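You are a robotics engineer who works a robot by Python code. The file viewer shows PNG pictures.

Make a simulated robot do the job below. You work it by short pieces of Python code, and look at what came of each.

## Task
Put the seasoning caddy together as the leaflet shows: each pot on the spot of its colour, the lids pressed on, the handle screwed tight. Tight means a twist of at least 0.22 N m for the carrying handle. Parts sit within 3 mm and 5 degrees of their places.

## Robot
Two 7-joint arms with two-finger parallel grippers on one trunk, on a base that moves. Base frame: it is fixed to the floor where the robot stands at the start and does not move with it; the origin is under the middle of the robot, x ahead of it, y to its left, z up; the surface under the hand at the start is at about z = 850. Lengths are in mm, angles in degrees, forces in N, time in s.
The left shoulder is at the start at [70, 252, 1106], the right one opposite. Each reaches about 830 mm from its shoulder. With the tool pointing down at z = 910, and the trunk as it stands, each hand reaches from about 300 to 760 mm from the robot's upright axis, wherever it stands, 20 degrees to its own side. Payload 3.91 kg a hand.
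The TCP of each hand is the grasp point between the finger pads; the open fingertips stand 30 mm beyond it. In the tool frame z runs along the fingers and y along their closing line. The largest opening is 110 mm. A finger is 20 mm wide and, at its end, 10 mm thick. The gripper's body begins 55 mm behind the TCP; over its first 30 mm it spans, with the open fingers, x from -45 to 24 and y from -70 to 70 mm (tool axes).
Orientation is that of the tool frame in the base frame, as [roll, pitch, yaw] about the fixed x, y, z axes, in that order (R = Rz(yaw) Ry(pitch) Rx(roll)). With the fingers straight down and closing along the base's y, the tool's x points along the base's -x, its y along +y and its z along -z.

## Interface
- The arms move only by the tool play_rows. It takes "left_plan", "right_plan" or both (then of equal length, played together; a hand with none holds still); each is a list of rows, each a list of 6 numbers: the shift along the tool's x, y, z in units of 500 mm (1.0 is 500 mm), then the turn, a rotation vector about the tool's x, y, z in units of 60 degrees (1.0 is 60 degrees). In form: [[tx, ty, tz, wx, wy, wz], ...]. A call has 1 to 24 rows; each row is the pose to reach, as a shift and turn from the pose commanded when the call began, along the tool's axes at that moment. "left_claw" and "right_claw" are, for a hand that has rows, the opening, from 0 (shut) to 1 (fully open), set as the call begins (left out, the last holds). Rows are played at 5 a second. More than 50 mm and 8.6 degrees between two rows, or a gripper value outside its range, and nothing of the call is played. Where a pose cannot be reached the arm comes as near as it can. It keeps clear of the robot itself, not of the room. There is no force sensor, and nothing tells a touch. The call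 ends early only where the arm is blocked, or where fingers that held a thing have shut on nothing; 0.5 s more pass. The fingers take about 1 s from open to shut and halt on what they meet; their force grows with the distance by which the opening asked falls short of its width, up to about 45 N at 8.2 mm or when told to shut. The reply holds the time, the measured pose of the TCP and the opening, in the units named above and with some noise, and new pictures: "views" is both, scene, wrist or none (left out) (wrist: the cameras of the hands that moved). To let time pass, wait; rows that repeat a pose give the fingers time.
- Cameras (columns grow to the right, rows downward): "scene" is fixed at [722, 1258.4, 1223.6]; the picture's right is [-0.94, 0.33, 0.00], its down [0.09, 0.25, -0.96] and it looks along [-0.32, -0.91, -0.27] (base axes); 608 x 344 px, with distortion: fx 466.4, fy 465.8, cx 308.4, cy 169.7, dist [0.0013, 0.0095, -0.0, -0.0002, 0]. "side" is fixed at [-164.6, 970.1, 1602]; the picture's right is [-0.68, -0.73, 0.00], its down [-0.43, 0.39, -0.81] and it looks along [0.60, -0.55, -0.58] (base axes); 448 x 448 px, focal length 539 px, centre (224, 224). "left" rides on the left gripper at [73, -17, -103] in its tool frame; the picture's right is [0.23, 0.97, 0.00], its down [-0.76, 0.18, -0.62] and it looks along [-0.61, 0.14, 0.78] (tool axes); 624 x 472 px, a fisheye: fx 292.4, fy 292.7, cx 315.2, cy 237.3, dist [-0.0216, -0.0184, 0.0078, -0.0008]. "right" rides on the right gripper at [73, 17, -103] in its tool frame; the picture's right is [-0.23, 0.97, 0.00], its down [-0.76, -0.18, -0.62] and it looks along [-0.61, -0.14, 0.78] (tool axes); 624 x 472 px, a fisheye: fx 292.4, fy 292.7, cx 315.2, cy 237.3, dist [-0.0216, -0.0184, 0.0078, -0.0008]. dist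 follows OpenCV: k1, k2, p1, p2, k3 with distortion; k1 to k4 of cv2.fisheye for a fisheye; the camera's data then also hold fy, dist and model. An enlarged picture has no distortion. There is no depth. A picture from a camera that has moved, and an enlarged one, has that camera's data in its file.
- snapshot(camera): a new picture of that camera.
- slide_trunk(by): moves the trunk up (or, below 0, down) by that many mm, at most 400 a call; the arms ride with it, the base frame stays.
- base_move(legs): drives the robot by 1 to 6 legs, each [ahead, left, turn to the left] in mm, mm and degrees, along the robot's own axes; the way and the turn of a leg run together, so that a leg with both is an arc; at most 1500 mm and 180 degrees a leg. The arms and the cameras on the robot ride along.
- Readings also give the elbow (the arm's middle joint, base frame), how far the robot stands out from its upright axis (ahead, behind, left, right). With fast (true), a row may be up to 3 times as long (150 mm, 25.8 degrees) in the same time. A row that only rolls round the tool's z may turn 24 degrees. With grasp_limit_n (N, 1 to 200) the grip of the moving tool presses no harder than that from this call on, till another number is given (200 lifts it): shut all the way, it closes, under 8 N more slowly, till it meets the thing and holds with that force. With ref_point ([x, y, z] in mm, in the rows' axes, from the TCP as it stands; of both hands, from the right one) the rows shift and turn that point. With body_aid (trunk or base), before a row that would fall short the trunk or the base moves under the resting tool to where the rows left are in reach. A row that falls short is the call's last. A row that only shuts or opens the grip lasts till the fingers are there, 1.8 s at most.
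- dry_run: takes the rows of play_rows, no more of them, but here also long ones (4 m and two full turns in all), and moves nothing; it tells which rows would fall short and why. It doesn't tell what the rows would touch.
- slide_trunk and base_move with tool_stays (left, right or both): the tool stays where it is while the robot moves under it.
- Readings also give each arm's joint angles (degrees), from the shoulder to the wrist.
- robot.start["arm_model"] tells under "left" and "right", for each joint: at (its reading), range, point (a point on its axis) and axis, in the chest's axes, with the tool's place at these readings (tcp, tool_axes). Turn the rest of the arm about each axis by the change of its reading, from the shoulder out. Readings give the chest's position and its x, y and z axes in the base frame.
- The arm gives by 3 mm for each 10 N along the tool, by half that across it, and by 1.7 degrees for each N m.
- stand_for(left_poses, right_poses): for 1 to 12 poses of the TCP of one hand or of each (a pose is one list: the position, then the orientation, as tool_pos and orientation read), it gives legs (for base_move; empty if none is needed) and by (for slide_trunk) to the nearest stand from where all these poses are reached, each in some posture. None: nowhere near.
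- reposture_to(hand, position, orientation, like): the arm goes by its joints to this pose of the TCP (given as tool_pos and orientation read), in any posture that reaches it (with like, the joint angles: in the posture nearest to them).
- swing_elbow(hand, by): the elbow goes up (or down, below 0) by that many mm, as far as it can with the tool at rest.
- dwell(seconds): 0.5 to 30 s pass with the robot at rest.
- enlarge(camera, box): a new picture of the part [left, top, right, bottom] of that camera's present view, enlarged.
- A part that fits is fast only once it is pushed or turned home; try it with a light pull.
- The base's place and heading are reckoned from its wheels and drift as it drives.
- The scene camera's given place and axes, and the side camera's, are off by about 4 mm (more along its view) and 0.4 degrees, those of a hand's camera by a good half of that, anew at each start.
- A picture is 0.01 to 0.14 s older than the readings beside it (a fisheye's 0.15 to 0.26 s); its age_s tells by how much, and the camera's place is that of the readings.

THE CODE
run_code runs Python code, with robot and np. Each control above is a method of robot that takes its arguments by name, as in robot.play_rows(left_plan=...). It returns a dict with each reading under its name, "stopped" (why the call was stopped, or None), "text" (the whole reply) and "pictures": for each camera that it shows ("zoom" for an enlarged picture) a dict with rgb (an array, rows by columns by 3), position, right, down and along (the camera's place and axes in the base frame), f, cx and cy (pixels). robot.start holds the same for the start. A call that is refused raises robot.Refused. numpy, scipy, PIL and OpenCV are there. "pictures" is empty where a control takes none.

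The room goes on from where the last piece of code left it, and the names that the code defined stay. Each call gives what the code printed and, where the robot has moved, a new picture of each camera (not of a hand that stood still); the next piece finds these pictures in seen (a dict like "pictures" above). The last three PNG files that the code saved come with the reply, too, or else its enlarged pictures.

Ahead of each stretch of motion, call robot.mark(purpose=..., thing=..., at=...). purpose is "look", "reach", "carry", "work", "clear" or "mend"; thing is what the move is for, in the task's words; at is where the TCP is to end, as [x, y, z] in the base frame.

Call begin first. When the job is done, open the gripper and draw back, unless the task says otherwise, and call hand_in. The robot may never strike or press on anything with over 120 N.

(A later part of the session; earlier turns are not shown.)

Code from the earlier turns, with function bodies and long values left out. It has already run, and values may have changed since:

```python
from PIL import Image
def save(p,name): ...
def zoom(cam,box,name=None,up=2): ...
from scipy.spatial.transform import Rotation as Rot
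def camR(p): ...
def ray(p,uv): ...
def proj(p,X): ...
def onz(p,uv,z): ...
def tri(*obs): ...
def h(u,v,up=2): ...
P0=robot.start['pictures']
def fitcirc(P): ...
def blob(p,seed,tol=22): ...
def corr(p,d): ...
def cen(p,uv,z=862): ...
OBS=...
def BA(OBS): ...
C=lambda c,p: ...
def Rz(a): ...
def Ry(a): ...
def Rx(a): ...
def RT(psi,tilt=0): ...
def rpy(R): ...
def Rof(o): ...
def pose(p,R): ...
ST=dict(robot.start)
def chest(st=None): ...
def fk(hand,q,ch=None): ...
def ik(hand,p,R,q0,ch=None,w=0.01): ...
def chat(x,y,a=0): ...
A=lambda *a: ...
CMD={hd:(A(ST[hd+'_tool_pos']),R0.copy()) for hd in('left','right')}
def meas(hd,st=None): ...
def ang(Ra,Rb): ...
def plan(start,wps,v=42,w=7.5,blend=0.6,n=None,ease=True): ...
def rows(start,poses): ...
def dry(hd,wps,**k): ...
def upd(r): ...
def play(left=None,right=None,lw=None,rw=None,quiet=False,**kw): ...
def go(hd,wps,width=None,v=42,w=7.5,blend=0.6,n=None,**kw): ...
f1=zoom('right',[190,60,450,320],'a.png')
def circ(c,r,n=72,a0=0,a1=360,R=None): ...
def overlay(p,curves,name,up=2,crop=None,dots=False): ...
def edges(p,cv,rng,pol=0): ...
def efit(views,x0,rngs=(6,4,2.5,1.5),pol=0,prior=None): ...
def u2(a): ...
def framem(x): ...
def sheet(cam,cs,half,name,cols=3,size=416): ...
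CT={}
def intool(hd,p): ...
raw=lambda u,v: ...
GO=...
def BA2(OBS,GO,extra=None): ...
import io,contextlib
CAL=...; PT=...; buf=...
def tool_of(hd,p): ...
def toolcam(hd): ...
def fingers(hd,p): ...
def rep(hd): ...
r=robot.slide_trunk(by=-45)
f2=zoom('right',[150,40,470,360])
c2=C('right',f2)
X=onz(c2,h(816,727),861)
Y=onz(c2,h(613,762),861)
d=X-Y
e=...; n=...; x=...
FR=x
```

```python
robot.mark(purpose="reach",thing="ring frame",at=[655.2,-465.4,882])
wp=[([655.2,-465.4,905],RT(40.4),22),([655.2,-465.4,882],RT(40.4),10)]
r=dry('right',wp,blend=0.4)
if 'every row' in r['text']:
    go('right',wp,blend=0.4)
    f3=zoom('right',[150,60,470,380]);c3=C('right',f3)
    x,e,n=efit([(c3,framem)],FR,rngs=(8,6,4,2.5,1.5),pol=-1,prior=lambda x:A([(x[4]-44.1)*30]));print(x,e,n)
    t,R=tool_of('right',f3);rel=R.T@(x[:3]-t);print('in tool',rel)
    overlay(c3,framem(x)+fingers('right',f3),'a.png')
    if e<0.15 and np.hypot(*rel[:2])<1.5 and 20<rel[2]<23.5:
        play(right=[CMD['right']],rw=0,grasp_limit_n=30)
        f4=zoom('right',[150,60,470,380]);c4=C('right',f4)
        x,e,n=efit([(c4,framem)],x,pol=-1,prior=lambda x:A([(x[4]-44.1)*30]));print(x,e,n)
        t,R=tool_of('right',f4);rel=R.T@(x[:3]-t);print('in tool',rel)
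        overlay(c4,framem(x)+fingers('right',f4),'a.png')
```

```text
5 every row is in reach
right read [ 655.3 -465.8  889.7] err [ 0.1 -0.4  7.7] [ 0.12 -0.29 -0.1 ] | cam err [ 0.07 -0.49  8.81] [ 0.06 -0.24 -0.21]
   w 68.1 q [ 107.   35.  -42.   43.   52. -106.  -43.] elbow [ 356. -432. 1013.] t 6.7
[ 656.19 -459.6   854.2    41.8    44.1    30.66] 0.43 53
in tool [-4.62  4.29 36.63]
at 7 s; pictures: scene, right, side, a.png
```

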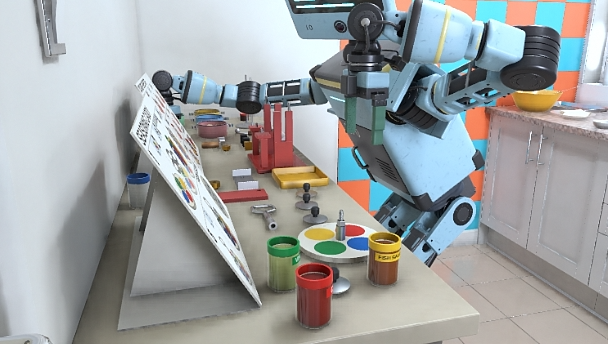

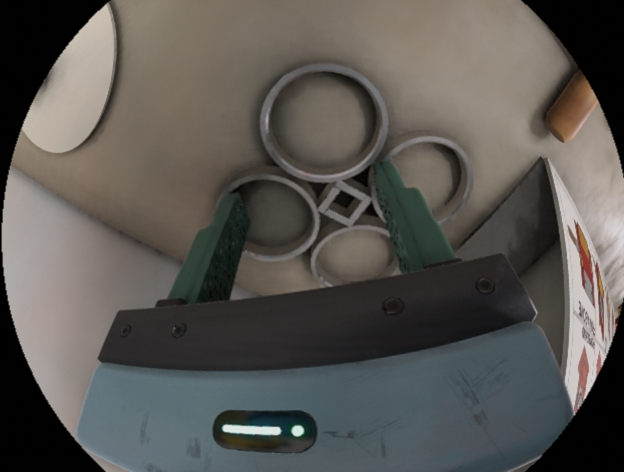

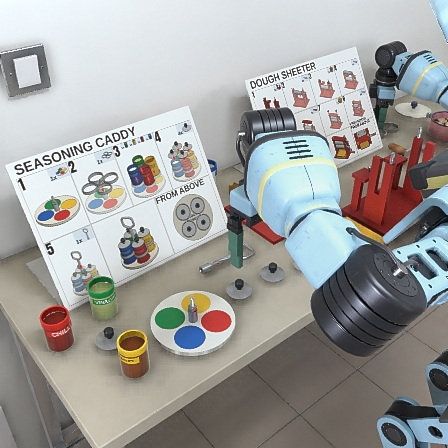

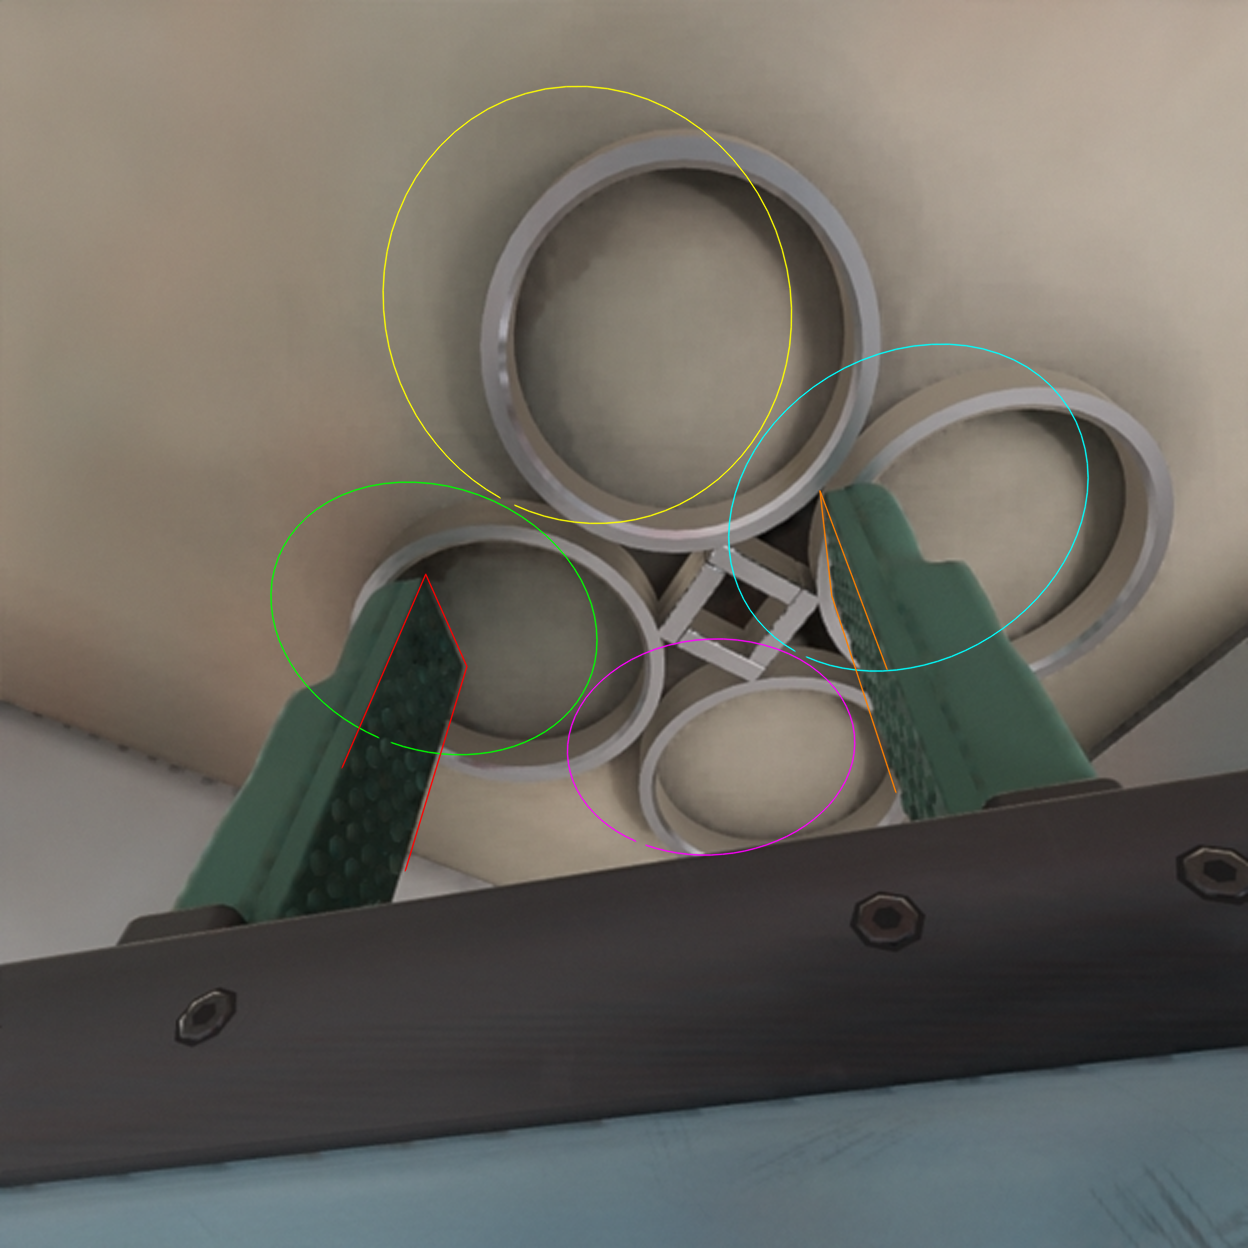

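```python
f3=zoom('right',[150,50,490,390]);c3n=C('right',f3)
X=onz(c3,h(742,616),860);Y=onz(c3,h(505,655),860);d=X-Y
x,e,n=efit([(c3n,framem)],[X[0],X[1],860,np.degrees(np.arctan2(d[1],d[0]))-90,44.1,29.5],rngs=(8,6,4,2.5,1.5),pol=-1,prior=lambda x:A([(x[4]-44.1)*30]));print(x,e,n);FR=x
t,R=tool_of('right',f3);print(R.T@(x[:3]-t))
overlay(c3n,framem(x)+fingers('right',f3),'a.png')
f3s=zoom('side',[355,70,440,155]);overlay(C('side',f3s),framem(x),'b.png');print(f3s['age_s'],f3['age_s'])
zoom('right',[440,110,620,290],'c.png')
```

```text
[ 652.96 -445.48  860.1    42.09   44.1    29.5 ] 0.03 187
[-11.29  17.14  30.72]
0.041 0.188
at 7 s; pictures: a.png, b.png, c.png
```

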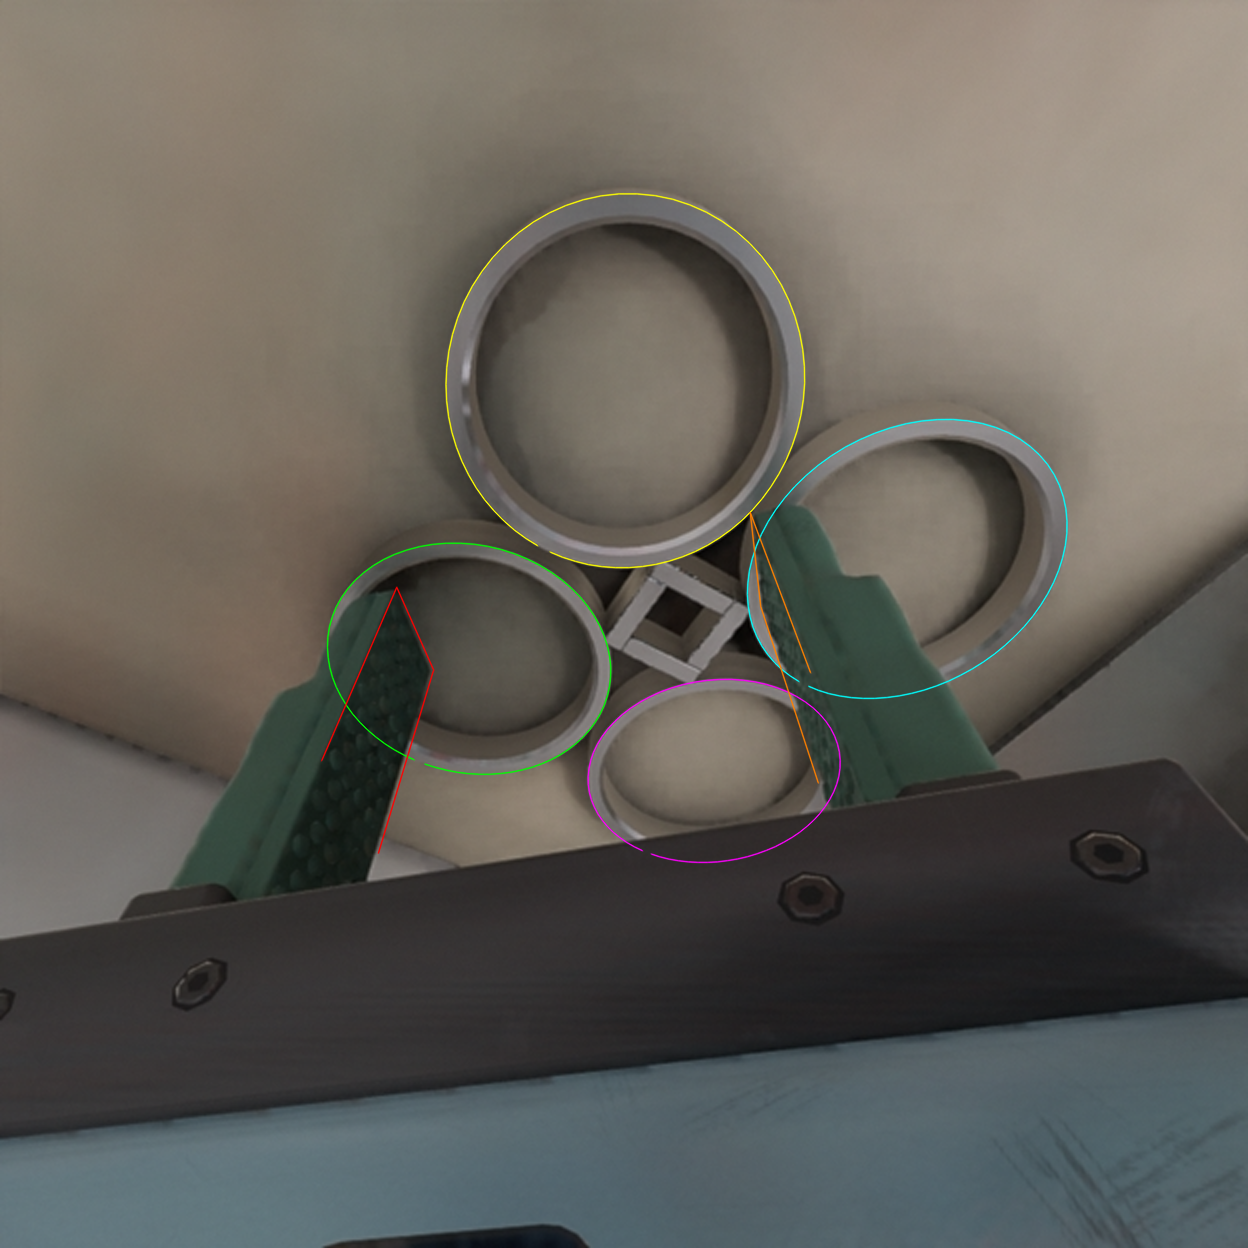

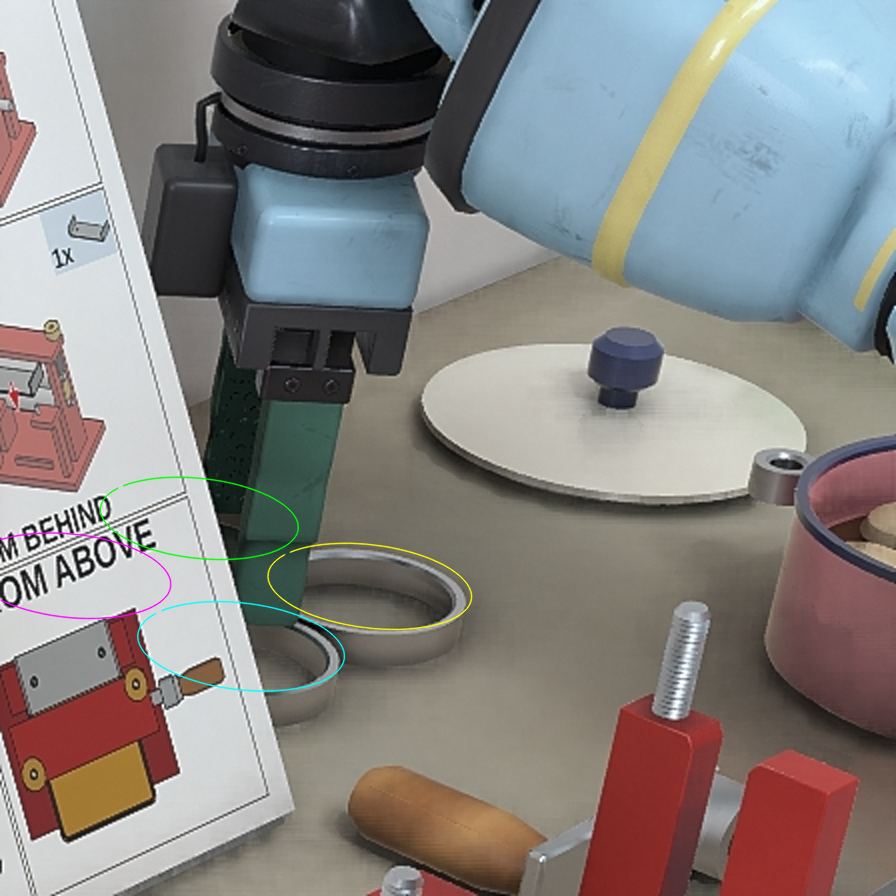

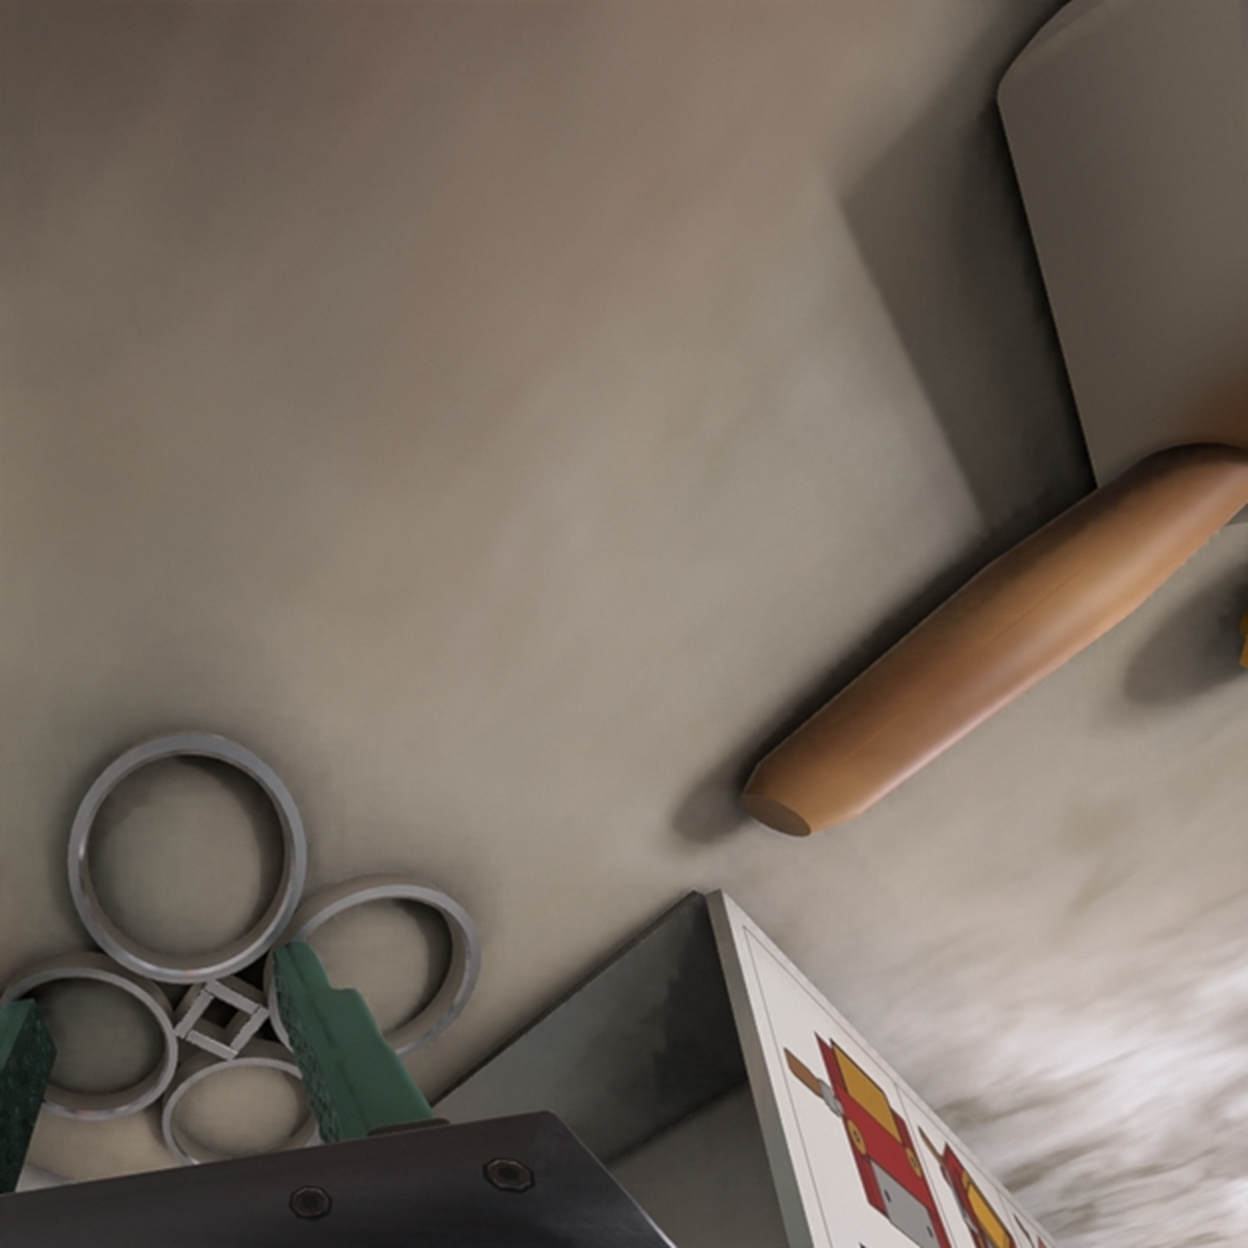

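```python
robot.mark(purpose="mend",thing="ring frame",at=[652.9,-445.2,882])
wp=[([655.2,-465.4,900],RT(40.4),16),([652.9,-445.2,900],RT(42.2),14),([652.9,-445.2,882],RT(42.2),9)]
go('right',wp,blend=0.35)
def fitframe(x0,name='a.png',hd='right',rngs=(8,6,4,2.5,1.5)):
    f=zoom(hd,[140,50,480,390]);c=C(hd,f)
    x,e,n=efit([(c,framem)],x0,rngs=rngs,pol=-1,prior=lambda x:A([(x[4]-44.1)*30]))
    t,R=tool_of(hd,f);rel=R.T@(x[:3]-t);print(x,e,n,'in tool',rel)
    overlay(c,framem(x)+fingers(hd,f),name);return x,e,rel,f
x,e,rel,f4=fitframe(FR)
if e<0.15 and np.hypot(*rel[:2])<1.5 and 20<rel[2]<23.5:
    robot.mark(purpose="reach",thing="ring frame",at=[652.9,-445.2,882])
    play(right=[CMD['right']],rw=0,grasp_limit_n=30)
    x,e,rel,f5=fitframe(x,'b.png')
```

```text
right read [ 652.9 -445.1  881.1] err [ 0.   0.1 -0.9] [-0.  -0.  -0.2] | cam err [-0.68 -1.16 -0.94] [-0.02 -0.07 -0.3 ]
   w 68.3 q [ 105.   35.  -41.   49.   52. -107.  -41.] elbow [ 351. -425. 1000.] t 8.4
[ 652.25 -445.93  859.73   42.09   44.1    29.51] 0.22 215 in tool [-0.3   0.32 21.34]
at 8 s; pictures: scene, right, side, a.png
```

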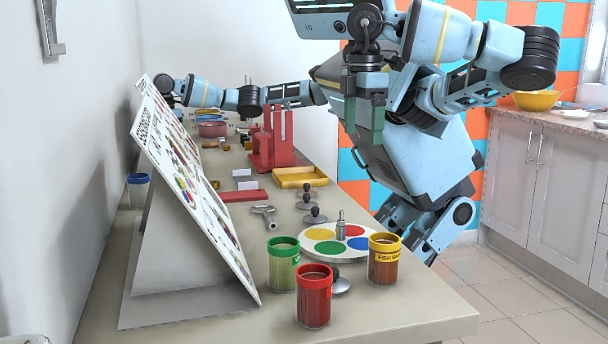

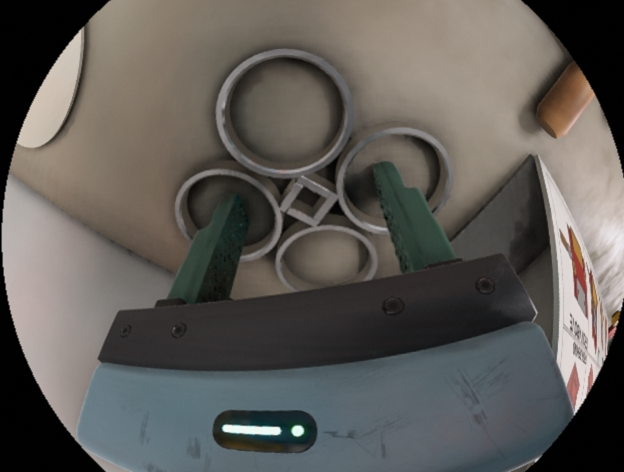

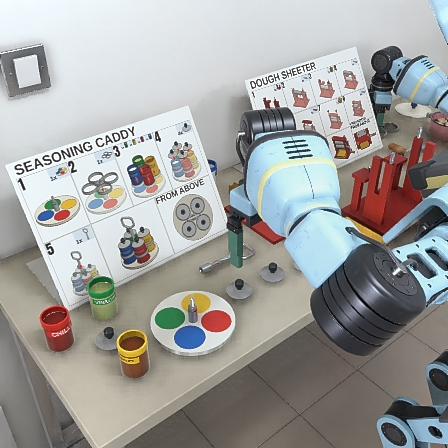

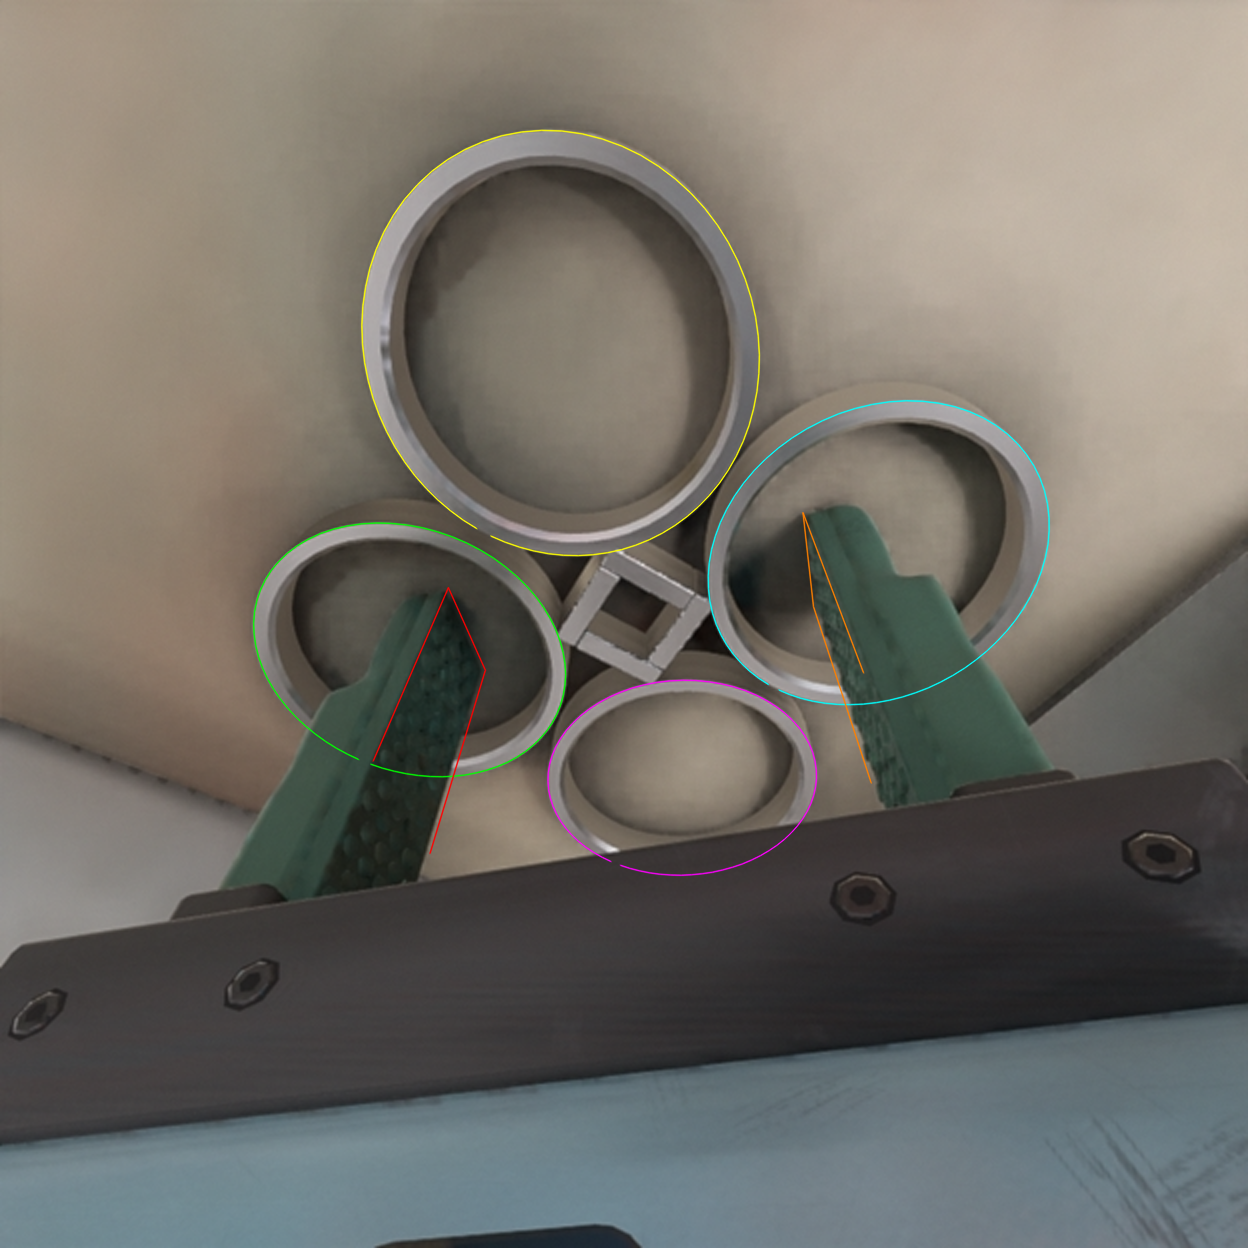

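```python
robot.mark(purpose="reach",thing="ring frame",at=[652.9,-445.2,882])
play(right=[CMD['right']],rw=0,grasp_limit_n=30)
x,e,rel,f5=fitframe(x,'a.png')
def chat(x,y,dz,a=0):
    return (A(x,y,0)+Rz(a)@A(52-0.19*dz,0,1116.5+0.955*dz), Rz(a)@Ry(29.3-0.066*dz))
print({k:PT[k] for k in('stud','btop','gtop','rtop','ytop','lidA','lidB','lidC','lidD','L1tr','L1tl','L2tl')})
KR={'frame':([399,524,925],RT(42)),'bpick':([745,170,930],RT(0,25)),'bplace':([374,553,945],RT(132,25)),'bhigh':([374,553,1030],RT(132,25)),'lidC':([367,237,897],RT(42)),'lidblue':([370,557,975],RT(42)),'screw':([399,524,1020],RT(42)),'hand':([420,420,1130],RT(42))}
KL={'green':([540,628,930],RT(20)),'red':([527,730,930],RT(20)),'yel':([386,665,930],RT(-48)),'yplace':([429,491,1030],RT(-48)),'rplace':([367,494,945],RT(42)),'hpick':([497,365,881],RT(-90)),'hover':([420,445,1040],RT(-90,90)),'hold':([370,557,905],RT(132,-55))}
for b in[(20,450,0),(20,450,60),(20,500,60),(20,420,100)]:
    print(b)
    for hd,K in(('right',KR),('left',KL)):
        for k,(p,R) in K.items():
            q,e=ik(hd,A(p),R,[90,60,-20,90,90,-90,0],chat(*b),w=0.02); print('  ',hd,k,q.round(0),round(e,1),fk(hd,q,chat(*b))[2][3].round(0))
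```

```text
right read [ 652.9 -445.1  881.2] err [ 0.   0.1 -0.8] [ 0.07  0.07 -0.2 ] | cam err [-0.7  -1.19 -0.72] [ 0.01 -0.06 -0.29]
   w 38.3 q [ 105.   35.  -41.   49.   52. -107.  -41.] elbow [ 351. -425. 1000.] t 9.9
[ 652.6  -446.14  860.16   42.01   44.1    29.51] 0.24 182 in tool [-0.44 -0.07 21.11]
{'stud': array([399.58, 524.22, 921.01]), 'btop': array([748.96, 171.22, 918.8 ]), 'gtop': array([539.83, 628.06, 922.45]), 'rtop': array([526.7 , 730.18, 922.54]), 'ytop': array([386.53, 664.84, 923.35]), 'lidA': array([404.27, 399.11, 882.68]), 'lidB': array([393.25, 312.67, 882.91]), 'lidC': array([367.  , 238.12, 883.07]), 'lidD': array([468.89, 662.63, 884.05]), 'L1tr': array([ 718.12,  257.3 , 1112.86]), 'L1tl': array([ 738.97,  674.61, 1114.9 ]), 'L2tl': array([ 738.27,   59.85, 1112.65])}
(20, 450, 0)
   right frame [  98.   -2.  -69.  102.   71. -115.   54.] 0.0 [401. 240. 994.]
   right bpick [ 99.  27. -49.  64.  48. -85.  24.] 0.0 [ 385.   68. 1021.]
   right bplace [ 95.   1. -63. 102.  85. -99. -37.] 0.0 [398. 218. 980.]
   right bhigh [ 104.   -2.  -57.  100.   93. -104.  -32.] 0.0 [ 413.  236. 1032.]
   right lidC [  79.   48.  -50.  139.   78. -114.   37.] 0.0 [284. -36. 969.]
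   right lidblue [ 106.   -9.  -69.  100.   79. -115.   62.] 0.0 [ 407.  277. 1040.]
   right screw [ 113.   -3.  -66.   99.   87. -115.   58.] 0.0 [ 419.  244. 1082.]
   right hand [ 130.   14.  -64.  102.  108. -115.   52.] 0.0 [ 411.  144. 1182.]
   left green [  95.   31.  -54.  100.   72. -115.   78.] 0.0 [367. 853. 999.]
   left red [  89.   45.  -46.  105.   73. -115.   68.] 0.0 [317. 921. 998.]
   left yel [  87.   48.  -50.  135.   84. -115.   31.] 0.0 [302. 933. 993.]
   left yplace [ 114.   16.  -64.  110.   94. -115.   45.] 0.0 [ 416.  770. 1088.]
   left rplace [ 100.   17.  -66.  125.   84. -115.  145.] 0.0 [ 401.  773. 1008.]
   left hpick [ 100.   -4.  -72.   80.   66. -105.  -13.] 0.0 [ 404.  652. 1005.]
   left hover [ 58.  22. -29. 126.  93. -54. -32.] 0.0 [263. 815. 845.]
   left hold [ 31.  20. -12. 144.  50. -84. 170.] 44.1 [126. 811. 793.]
(20, 450, 60)
   right frame [  87.   -1.  -71.   99.   63. -112.   48.] 0.0 [ 375.  233. 1014.]
   right bpick [ 92.  25. -50.  58.  47. -78.  22.] 0.0 [ 373.   80. 1059.]
   right bplace [ 86.   3. -68. 100.  80. -95. -43.] 0.0 [ 376.  208. 1012.]
   right bhigh [  94.    0.  -62.  100.   88. -100.  -37.] 0.0 [ 394.  222. 1058.]
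   right lidC [  68.   49.  -54.  135.   67. -108.   31.] 0.0 [ 252.  -37. 1004.]
   right lidblue [  93.   -8.  -71.   99.   70. -114.   56.] 0.0 [ 384.  271. 1050.]
   right screw [ 100.   -3.  -67.  100.   77. -115.   54.] 0.0 [ 400.  241. 1086.]
   right hand [ 117.   14.  -64.  106.   99. -115.   52.] 0.0 [ 408.  142. 1186.]
   left green [  82.   28.  -50.   97.   61. -113.   72.] 0.0 [ 342.  839. 1012.]
   left red [  78.   43.  -45.  102.   65. -111.   64.] 0.0 [ 297.  911. 1023.]
   left yel [  74.   48.  -53.  133.   73. -110.   25.] 0.0 [ 271.  934. 1022.]
   left yplace [ 100.   17.  -64.  111.   83. -115.   42.] 0.0 [ 398.  771. 1093.]
   left rplace [  86.   18.  -67.  123.   72. -115.  138.] 0.0 [ 367.  778. 1014.]
   left hpick [ 91.  -4. -75.  75.  62. -99. -17.] 0.0 [ 383.  650. 1038.]
   left hover [ 47.  22. -30. 121.  96. -54. -45.] 0.0 [221. 811. 883.]
   left hold [  9. -17.   1. 144.  31. -94. 132.] 11.6 [ 20. 607. 850.]
(20, 500, 60)
   right frame [  85.    7.  -69.  108.   64. -113.   48.] 0.0 [ 372.  237. 1006.]
   right bpick [ 92.  29. -49.  55.  49. -76.  16.] 0.0 [ 365.  109. 1063.]
   right bplace [ 84.  11. -65. 107.  82. -96. -43.] 0.0 [ 369.  212. 1005.]
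   right bhigh [  92.    8.  -59.  107.   91. -102.  -37.] 0.0 [ 391.  228. 1049.]
   right lidC [  64.   59.  -49.  135.   69. -103.   23.] 0.0 [ 215.  -25. 1029.]
   right lidblue [  92.    0.  -70.  108.   72. -115.   58.] 0.0 [ 389.  274. 1043.]
   right screw [  99.    6.  -67.  108.   80. -115.   55.] 0.0 [ 403.  242. 1085.]
   right hand [ 116.   23.  -63.  111.  102. -115.   49.] 0.0 [ 396.  144. 1185.]
   left green [  83.   21.  -52.   94.   59. -114.   76.] 0.0 [ 358.  852. 1010.]
   left red [  79.   36.  -47.  102.   64. -113.   69.] 0.0 [ 317.  931. 1015.]
   left yel [  78.   39.  -57.  131.   71. -113.   31.] 0.0 [ 306.  942. 1010.]
   left yplace [ 101.    8.  -65.  104.   81. -115.   43.] 0.0 [ 405.  772. 1094.]
   left rplace [  87.    9.  -69.  117.   69. -115.  139.] 0.0 [ 376.  778. 1015.]
   left hpick [ 93. -13. -75.  63.  61. -97. -19.] 0.0 [ 374.  648. 1050.]
   left hover [ 52.  18. -37. 118.  90. -49. -42.] 0.0 [242. 835. 886.]
   left hold [  5. -23. -11. 144.  17. -90. 131.] 2.4 [  0. 617. 870.]
(20, 420, 100)
   right frame [  81.   -5.  -74.   91.   58. -107.   45.] 0.0 [ 357.  227. 1041.]
   right bpick [ 88.  20. -53.  52.  45. -73.  23.] 0.0 [ 371.   77. 1087.]
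   right bplace [ 82.  -1. -71.  91.  77. -91. -47.] 0.0 [ 361.  202. 1041.]
   right bhigh [ 89.  -3. -66.  94.  84. -97. -41.] 0.0 [ 380.  212. 1084.]
   right lidC [  64.   43.  -59.  130.   60. -106.   31.] 0.0 [ 254.  -42. 1019.]
   right lidblue [  87.  -12.  -74.   91.   63. -110.   52.] 0.0 [ 364.  263. 1072.]
   right screw [  93.   -7.  -70.   93.   70. -112.   50.] 0.0 [ 382.  235. 1102.]
   right hand [ 108.    9.  -65.  103.   91. -115.   51.] 0.0 [ 404.  141. 1190.]
   left green [  75.   32.  -50.   95.   59. -108.   67.] 0.0 [ 318.  826. 1039.]
   left red [  71.   45.  -45.   98.   63. -105.   58.] 0.0 [ 273.  892. 1054.]
   left yel [  66.   54.  -53.  130.   68. -104.   17.] 0.0 [ 233.  926. 1059.]
   left yplace [  90.   21.  -62.  114.   77. -115.   36.] 0.0 [ 373.  768. 1096.]
   left rplace [  74.   23.  -64.  124.   64. -115.  129.] 0.0 [ 328.  777. 1017.]
   left hpick [ 85.   1. -76.  76.  60. -96. -20.] 0.0 [ 370.  646. 1056.]
   left hover [ 39.  22. -24. 117. 101. -59. -55.] 0.0 [184. 787. 911.]
   left hold [  5. -23.  11. 141.  33. -95. 120.] 0.0 [  7. 547. 901.]
at 10 s; pictures: scene, right, side, a.png
```

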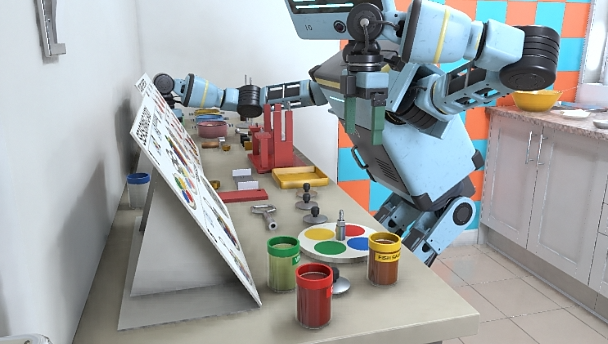

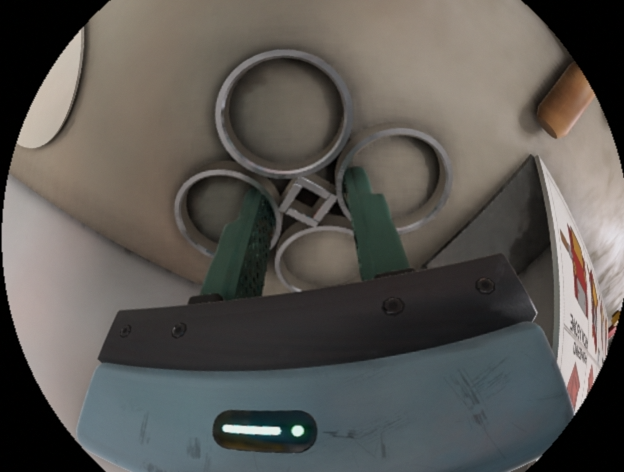

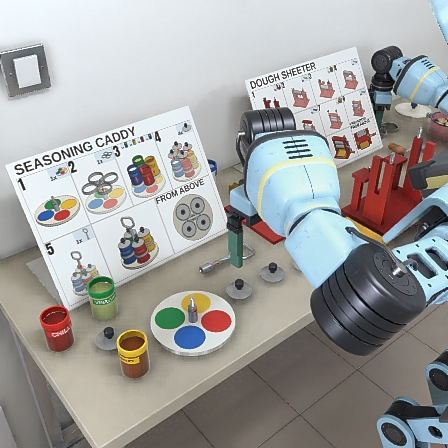

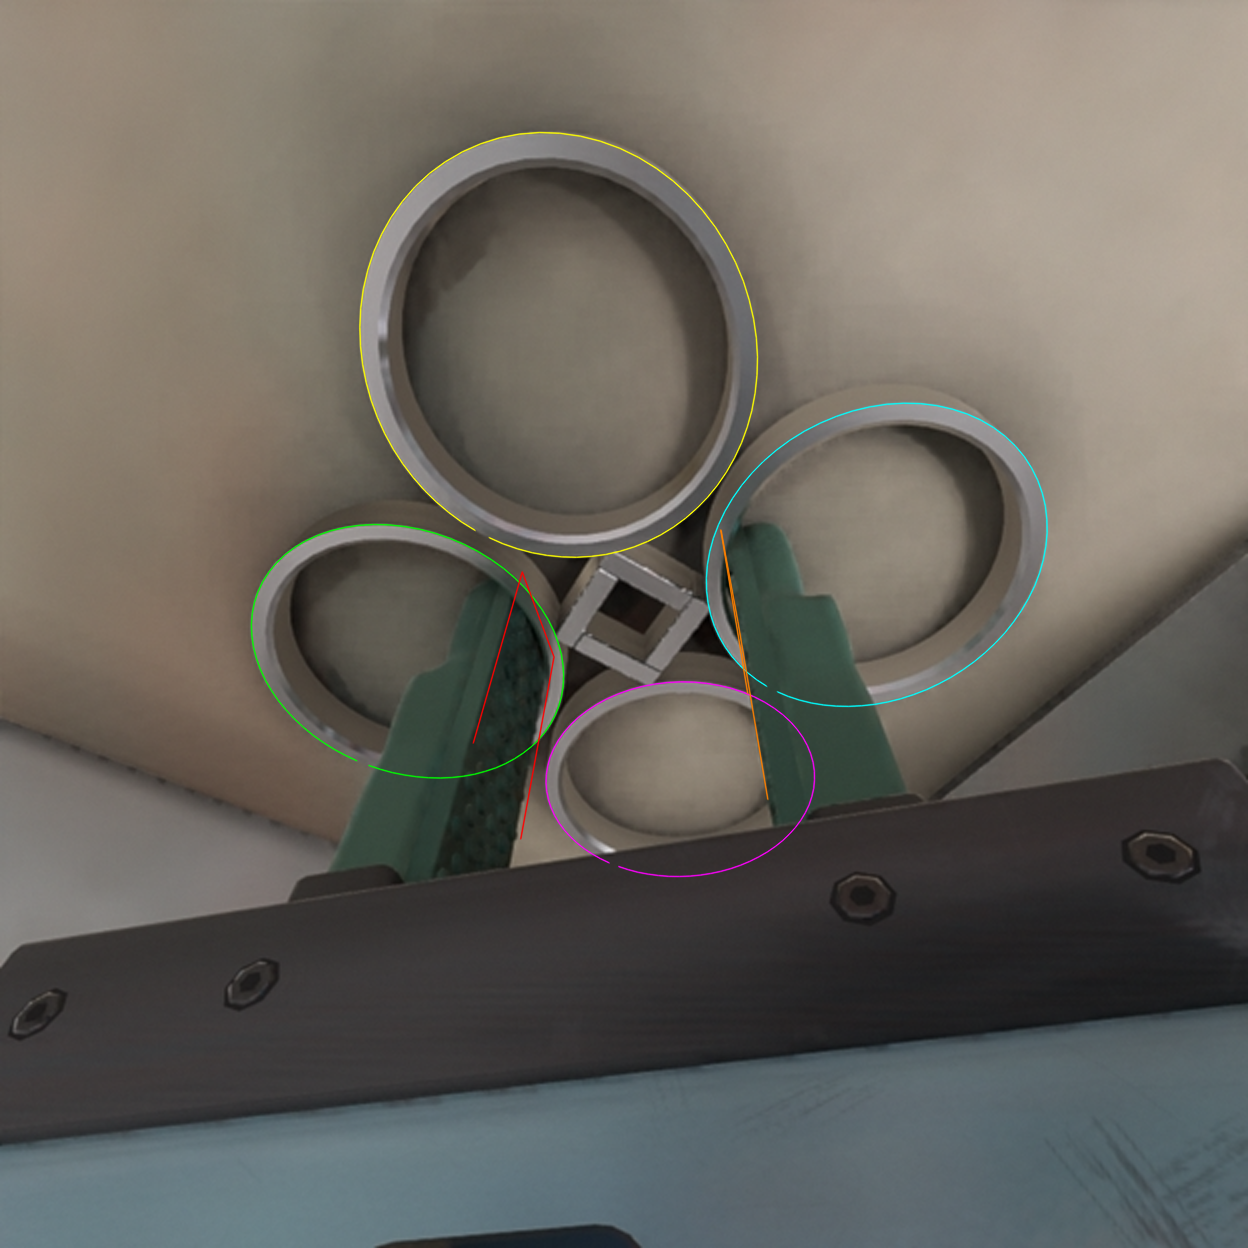

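```python
pl=C('left',P0['left'])
print('rack',[onz(pl,uv,0) for uv in[(553,180),(500,235),(570,345)]], [onz(pl,uv,450) for uv in[(553,180),(500,235),(570,345)]])
robot.mark(purpose="carry",thing="ring frame",at=[399.6,524,922])
wp=[([651,-449,925],RT(42.2),25),([560,-440,975],RT(42.2)),([470,-350,990],RT(42.2))]
r=dry('right',wp)
if 'every row' in r['text']:
    go('right',wp)
    r=robot.slide_trunk(by=160);upd(r);print(r['text'])
    for hd in CMD: CMD[hd]=(CMD[hd][0]+[0,0,160],CMD[hd][1]);rep(hd)
zoom('left',[380,20,600,260],'a.png',up=1)
```

```text
rack [array([ 434.84, 1936.08,    0.  ]), array([ 911.14, 1754.56,    0.  ]), array([2383.28, 4995.33,    0.  ])] [array([ 364.43, 1369.35,  450.  ]), array([ 662.96, 1255.58,  450.  ]), array([1585.67, 3286.82,  450.  ])]
9 every row is in reach
right read [ 470.8 -350.2  989.2] err [ 0.8 -0.2 -0.8] [-0.  -0.  -0.2] | cam err [ 1.24  0.48 -0.67] [-0.02 -0.04 -0.26]
   w 38.3 q [ 122.   64.  -69.  109.   97. -109.    4.] elbow [ 251. -538. 1077.] t 12.1
clock: 14.7
left_tool_pos: [318.2, 433.2, 1217.7]
left_orientation: [179.8, -0.1, -179.8]
left_width: 110.1
left_joint angles: [22.3, 114.3, 8.4, 117.0, 119.2, -93.4, 27.9]
left_elbow: [34.0, 551.8, 1376.4]
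right_tool_pos: [471.1, -350.6, 1147.5]
right_orientation: [179.8, 0.0, -137.5]
right_width: 38.3
right_joint angles: [93.3, 54.7, -56.8, 97.8, 87.0, -114.9, -1.8]
right_elbow: [239.2, -509.0, 1210.7]
trunk travel left (down, up): [-485.0, 29.0]
robot x, y, heading: [-0.6, 2.1, -0.2]
stands out: [527.0, 280.0, 632.0, 588.0]
chest position: [8.3, -0.7, 1237.1]
chest axes: [[0.9699, 0.0, -0.2435], [0.0, 1.0, 0.0001], [0.2435, -0.0001, 0.9699]]
left read [ 318.2  433.2 1217.7] err [ 0.5 -0.6 -2.7] [0.2 0.1 0.2] | cam err [ 0.14  1.1  -2.22] [0.18 0.14 0.05]
   w 110.1 q [ 22. 114.   8. 117. 119. -93.  28.] elbow [  34.  552. 1376.] t 14.7
right read [ 471.1 -350.6 1147.5] err [ 1.1 -0.6 -2.5] [0.15 0.13 0.3 ] | cam err [ 1.02  0.53 -2.53] [0.16 0.12 0.12]
   w 38.3 q [  93.   55.  -57.   98.   87. -115.   -2.] elbow [ 239. -509. 1211.] t 14.7
at 15 s; pictures: scene, right, left, side, a.png
```

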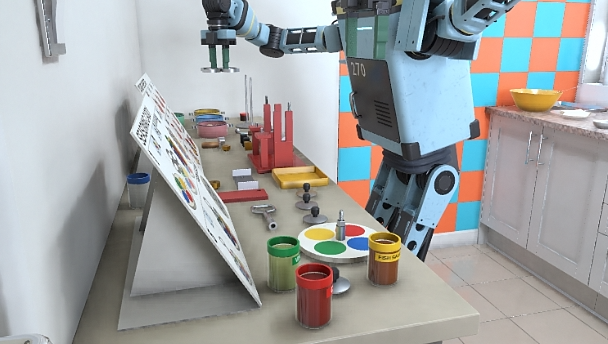

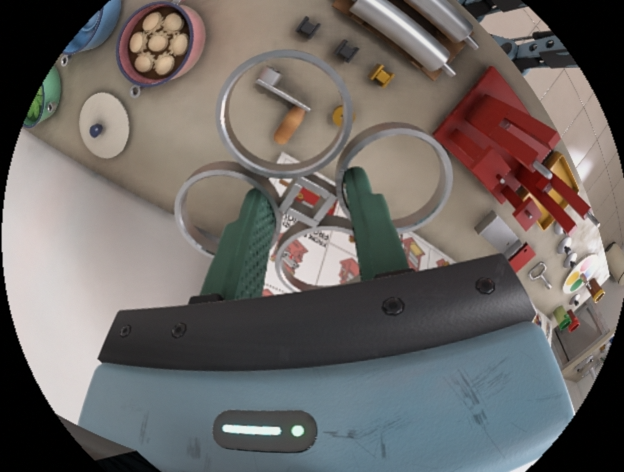

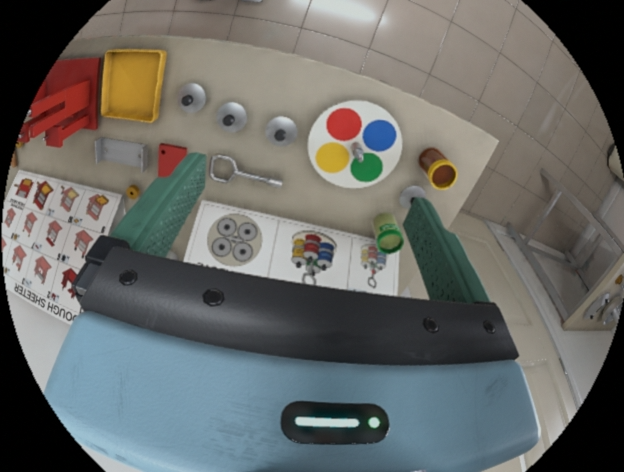

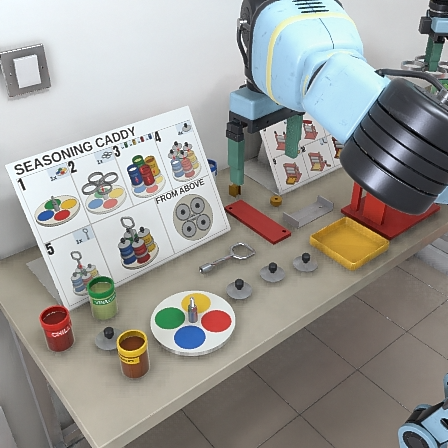

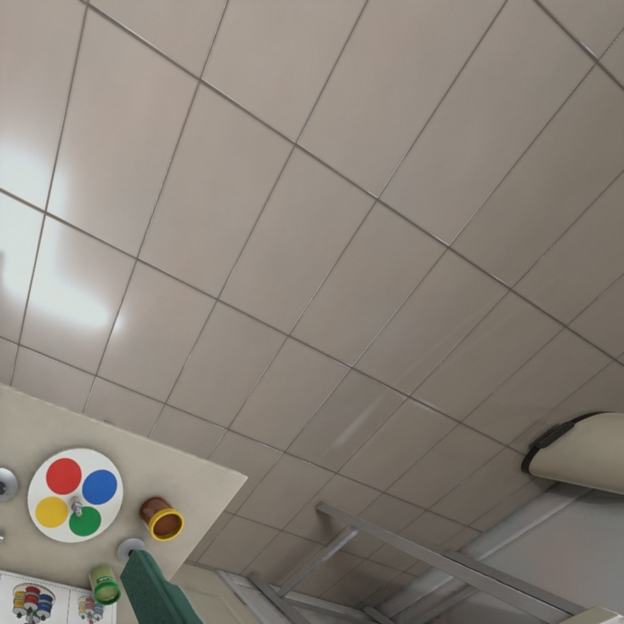

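```python
hl=zoom('left',[195,120,295,220],'a.png')
pl2=zoom('left',[295,85,415,205])
zl_lids=zoom('left',[170,60,310,200])
sd=C('side',seen['side']);sc=C('scene',seen['scene'])
def sq(x0,x1,y0,y1,z): 
    c=A([[x0,y0,z],[x1,y0,z],[x1,y1,z],[x0,y1,z],[x0,y0,z]]);return np.vstack([np.linspace(c[i],c[i+1],10) for i in range(4)])
ims=[]
for p in(sd,sc,C('left',seen['left']),C('right',seen['right'])):
    overlay(p,[sq(-280,280,-280,280,150),circ([0,0,150],280)],'t.png',up=1);im=np.zeros((472,624,3),np.uint8);t=np.array(Image.open('t.png'));im[:t.shape[0],:t.shape[1]]=t;ims.append(im)
import os;os.remove('t.png')
Image.fromarray(np.vstack([np.hstack(ims[:2]),np.hstack(ims[2:])])).save('b.png')
zoom('right',[440,0,600,130],'c.png')
```

```text
at 15 s; pictures: a.png, b.png, c.png
```

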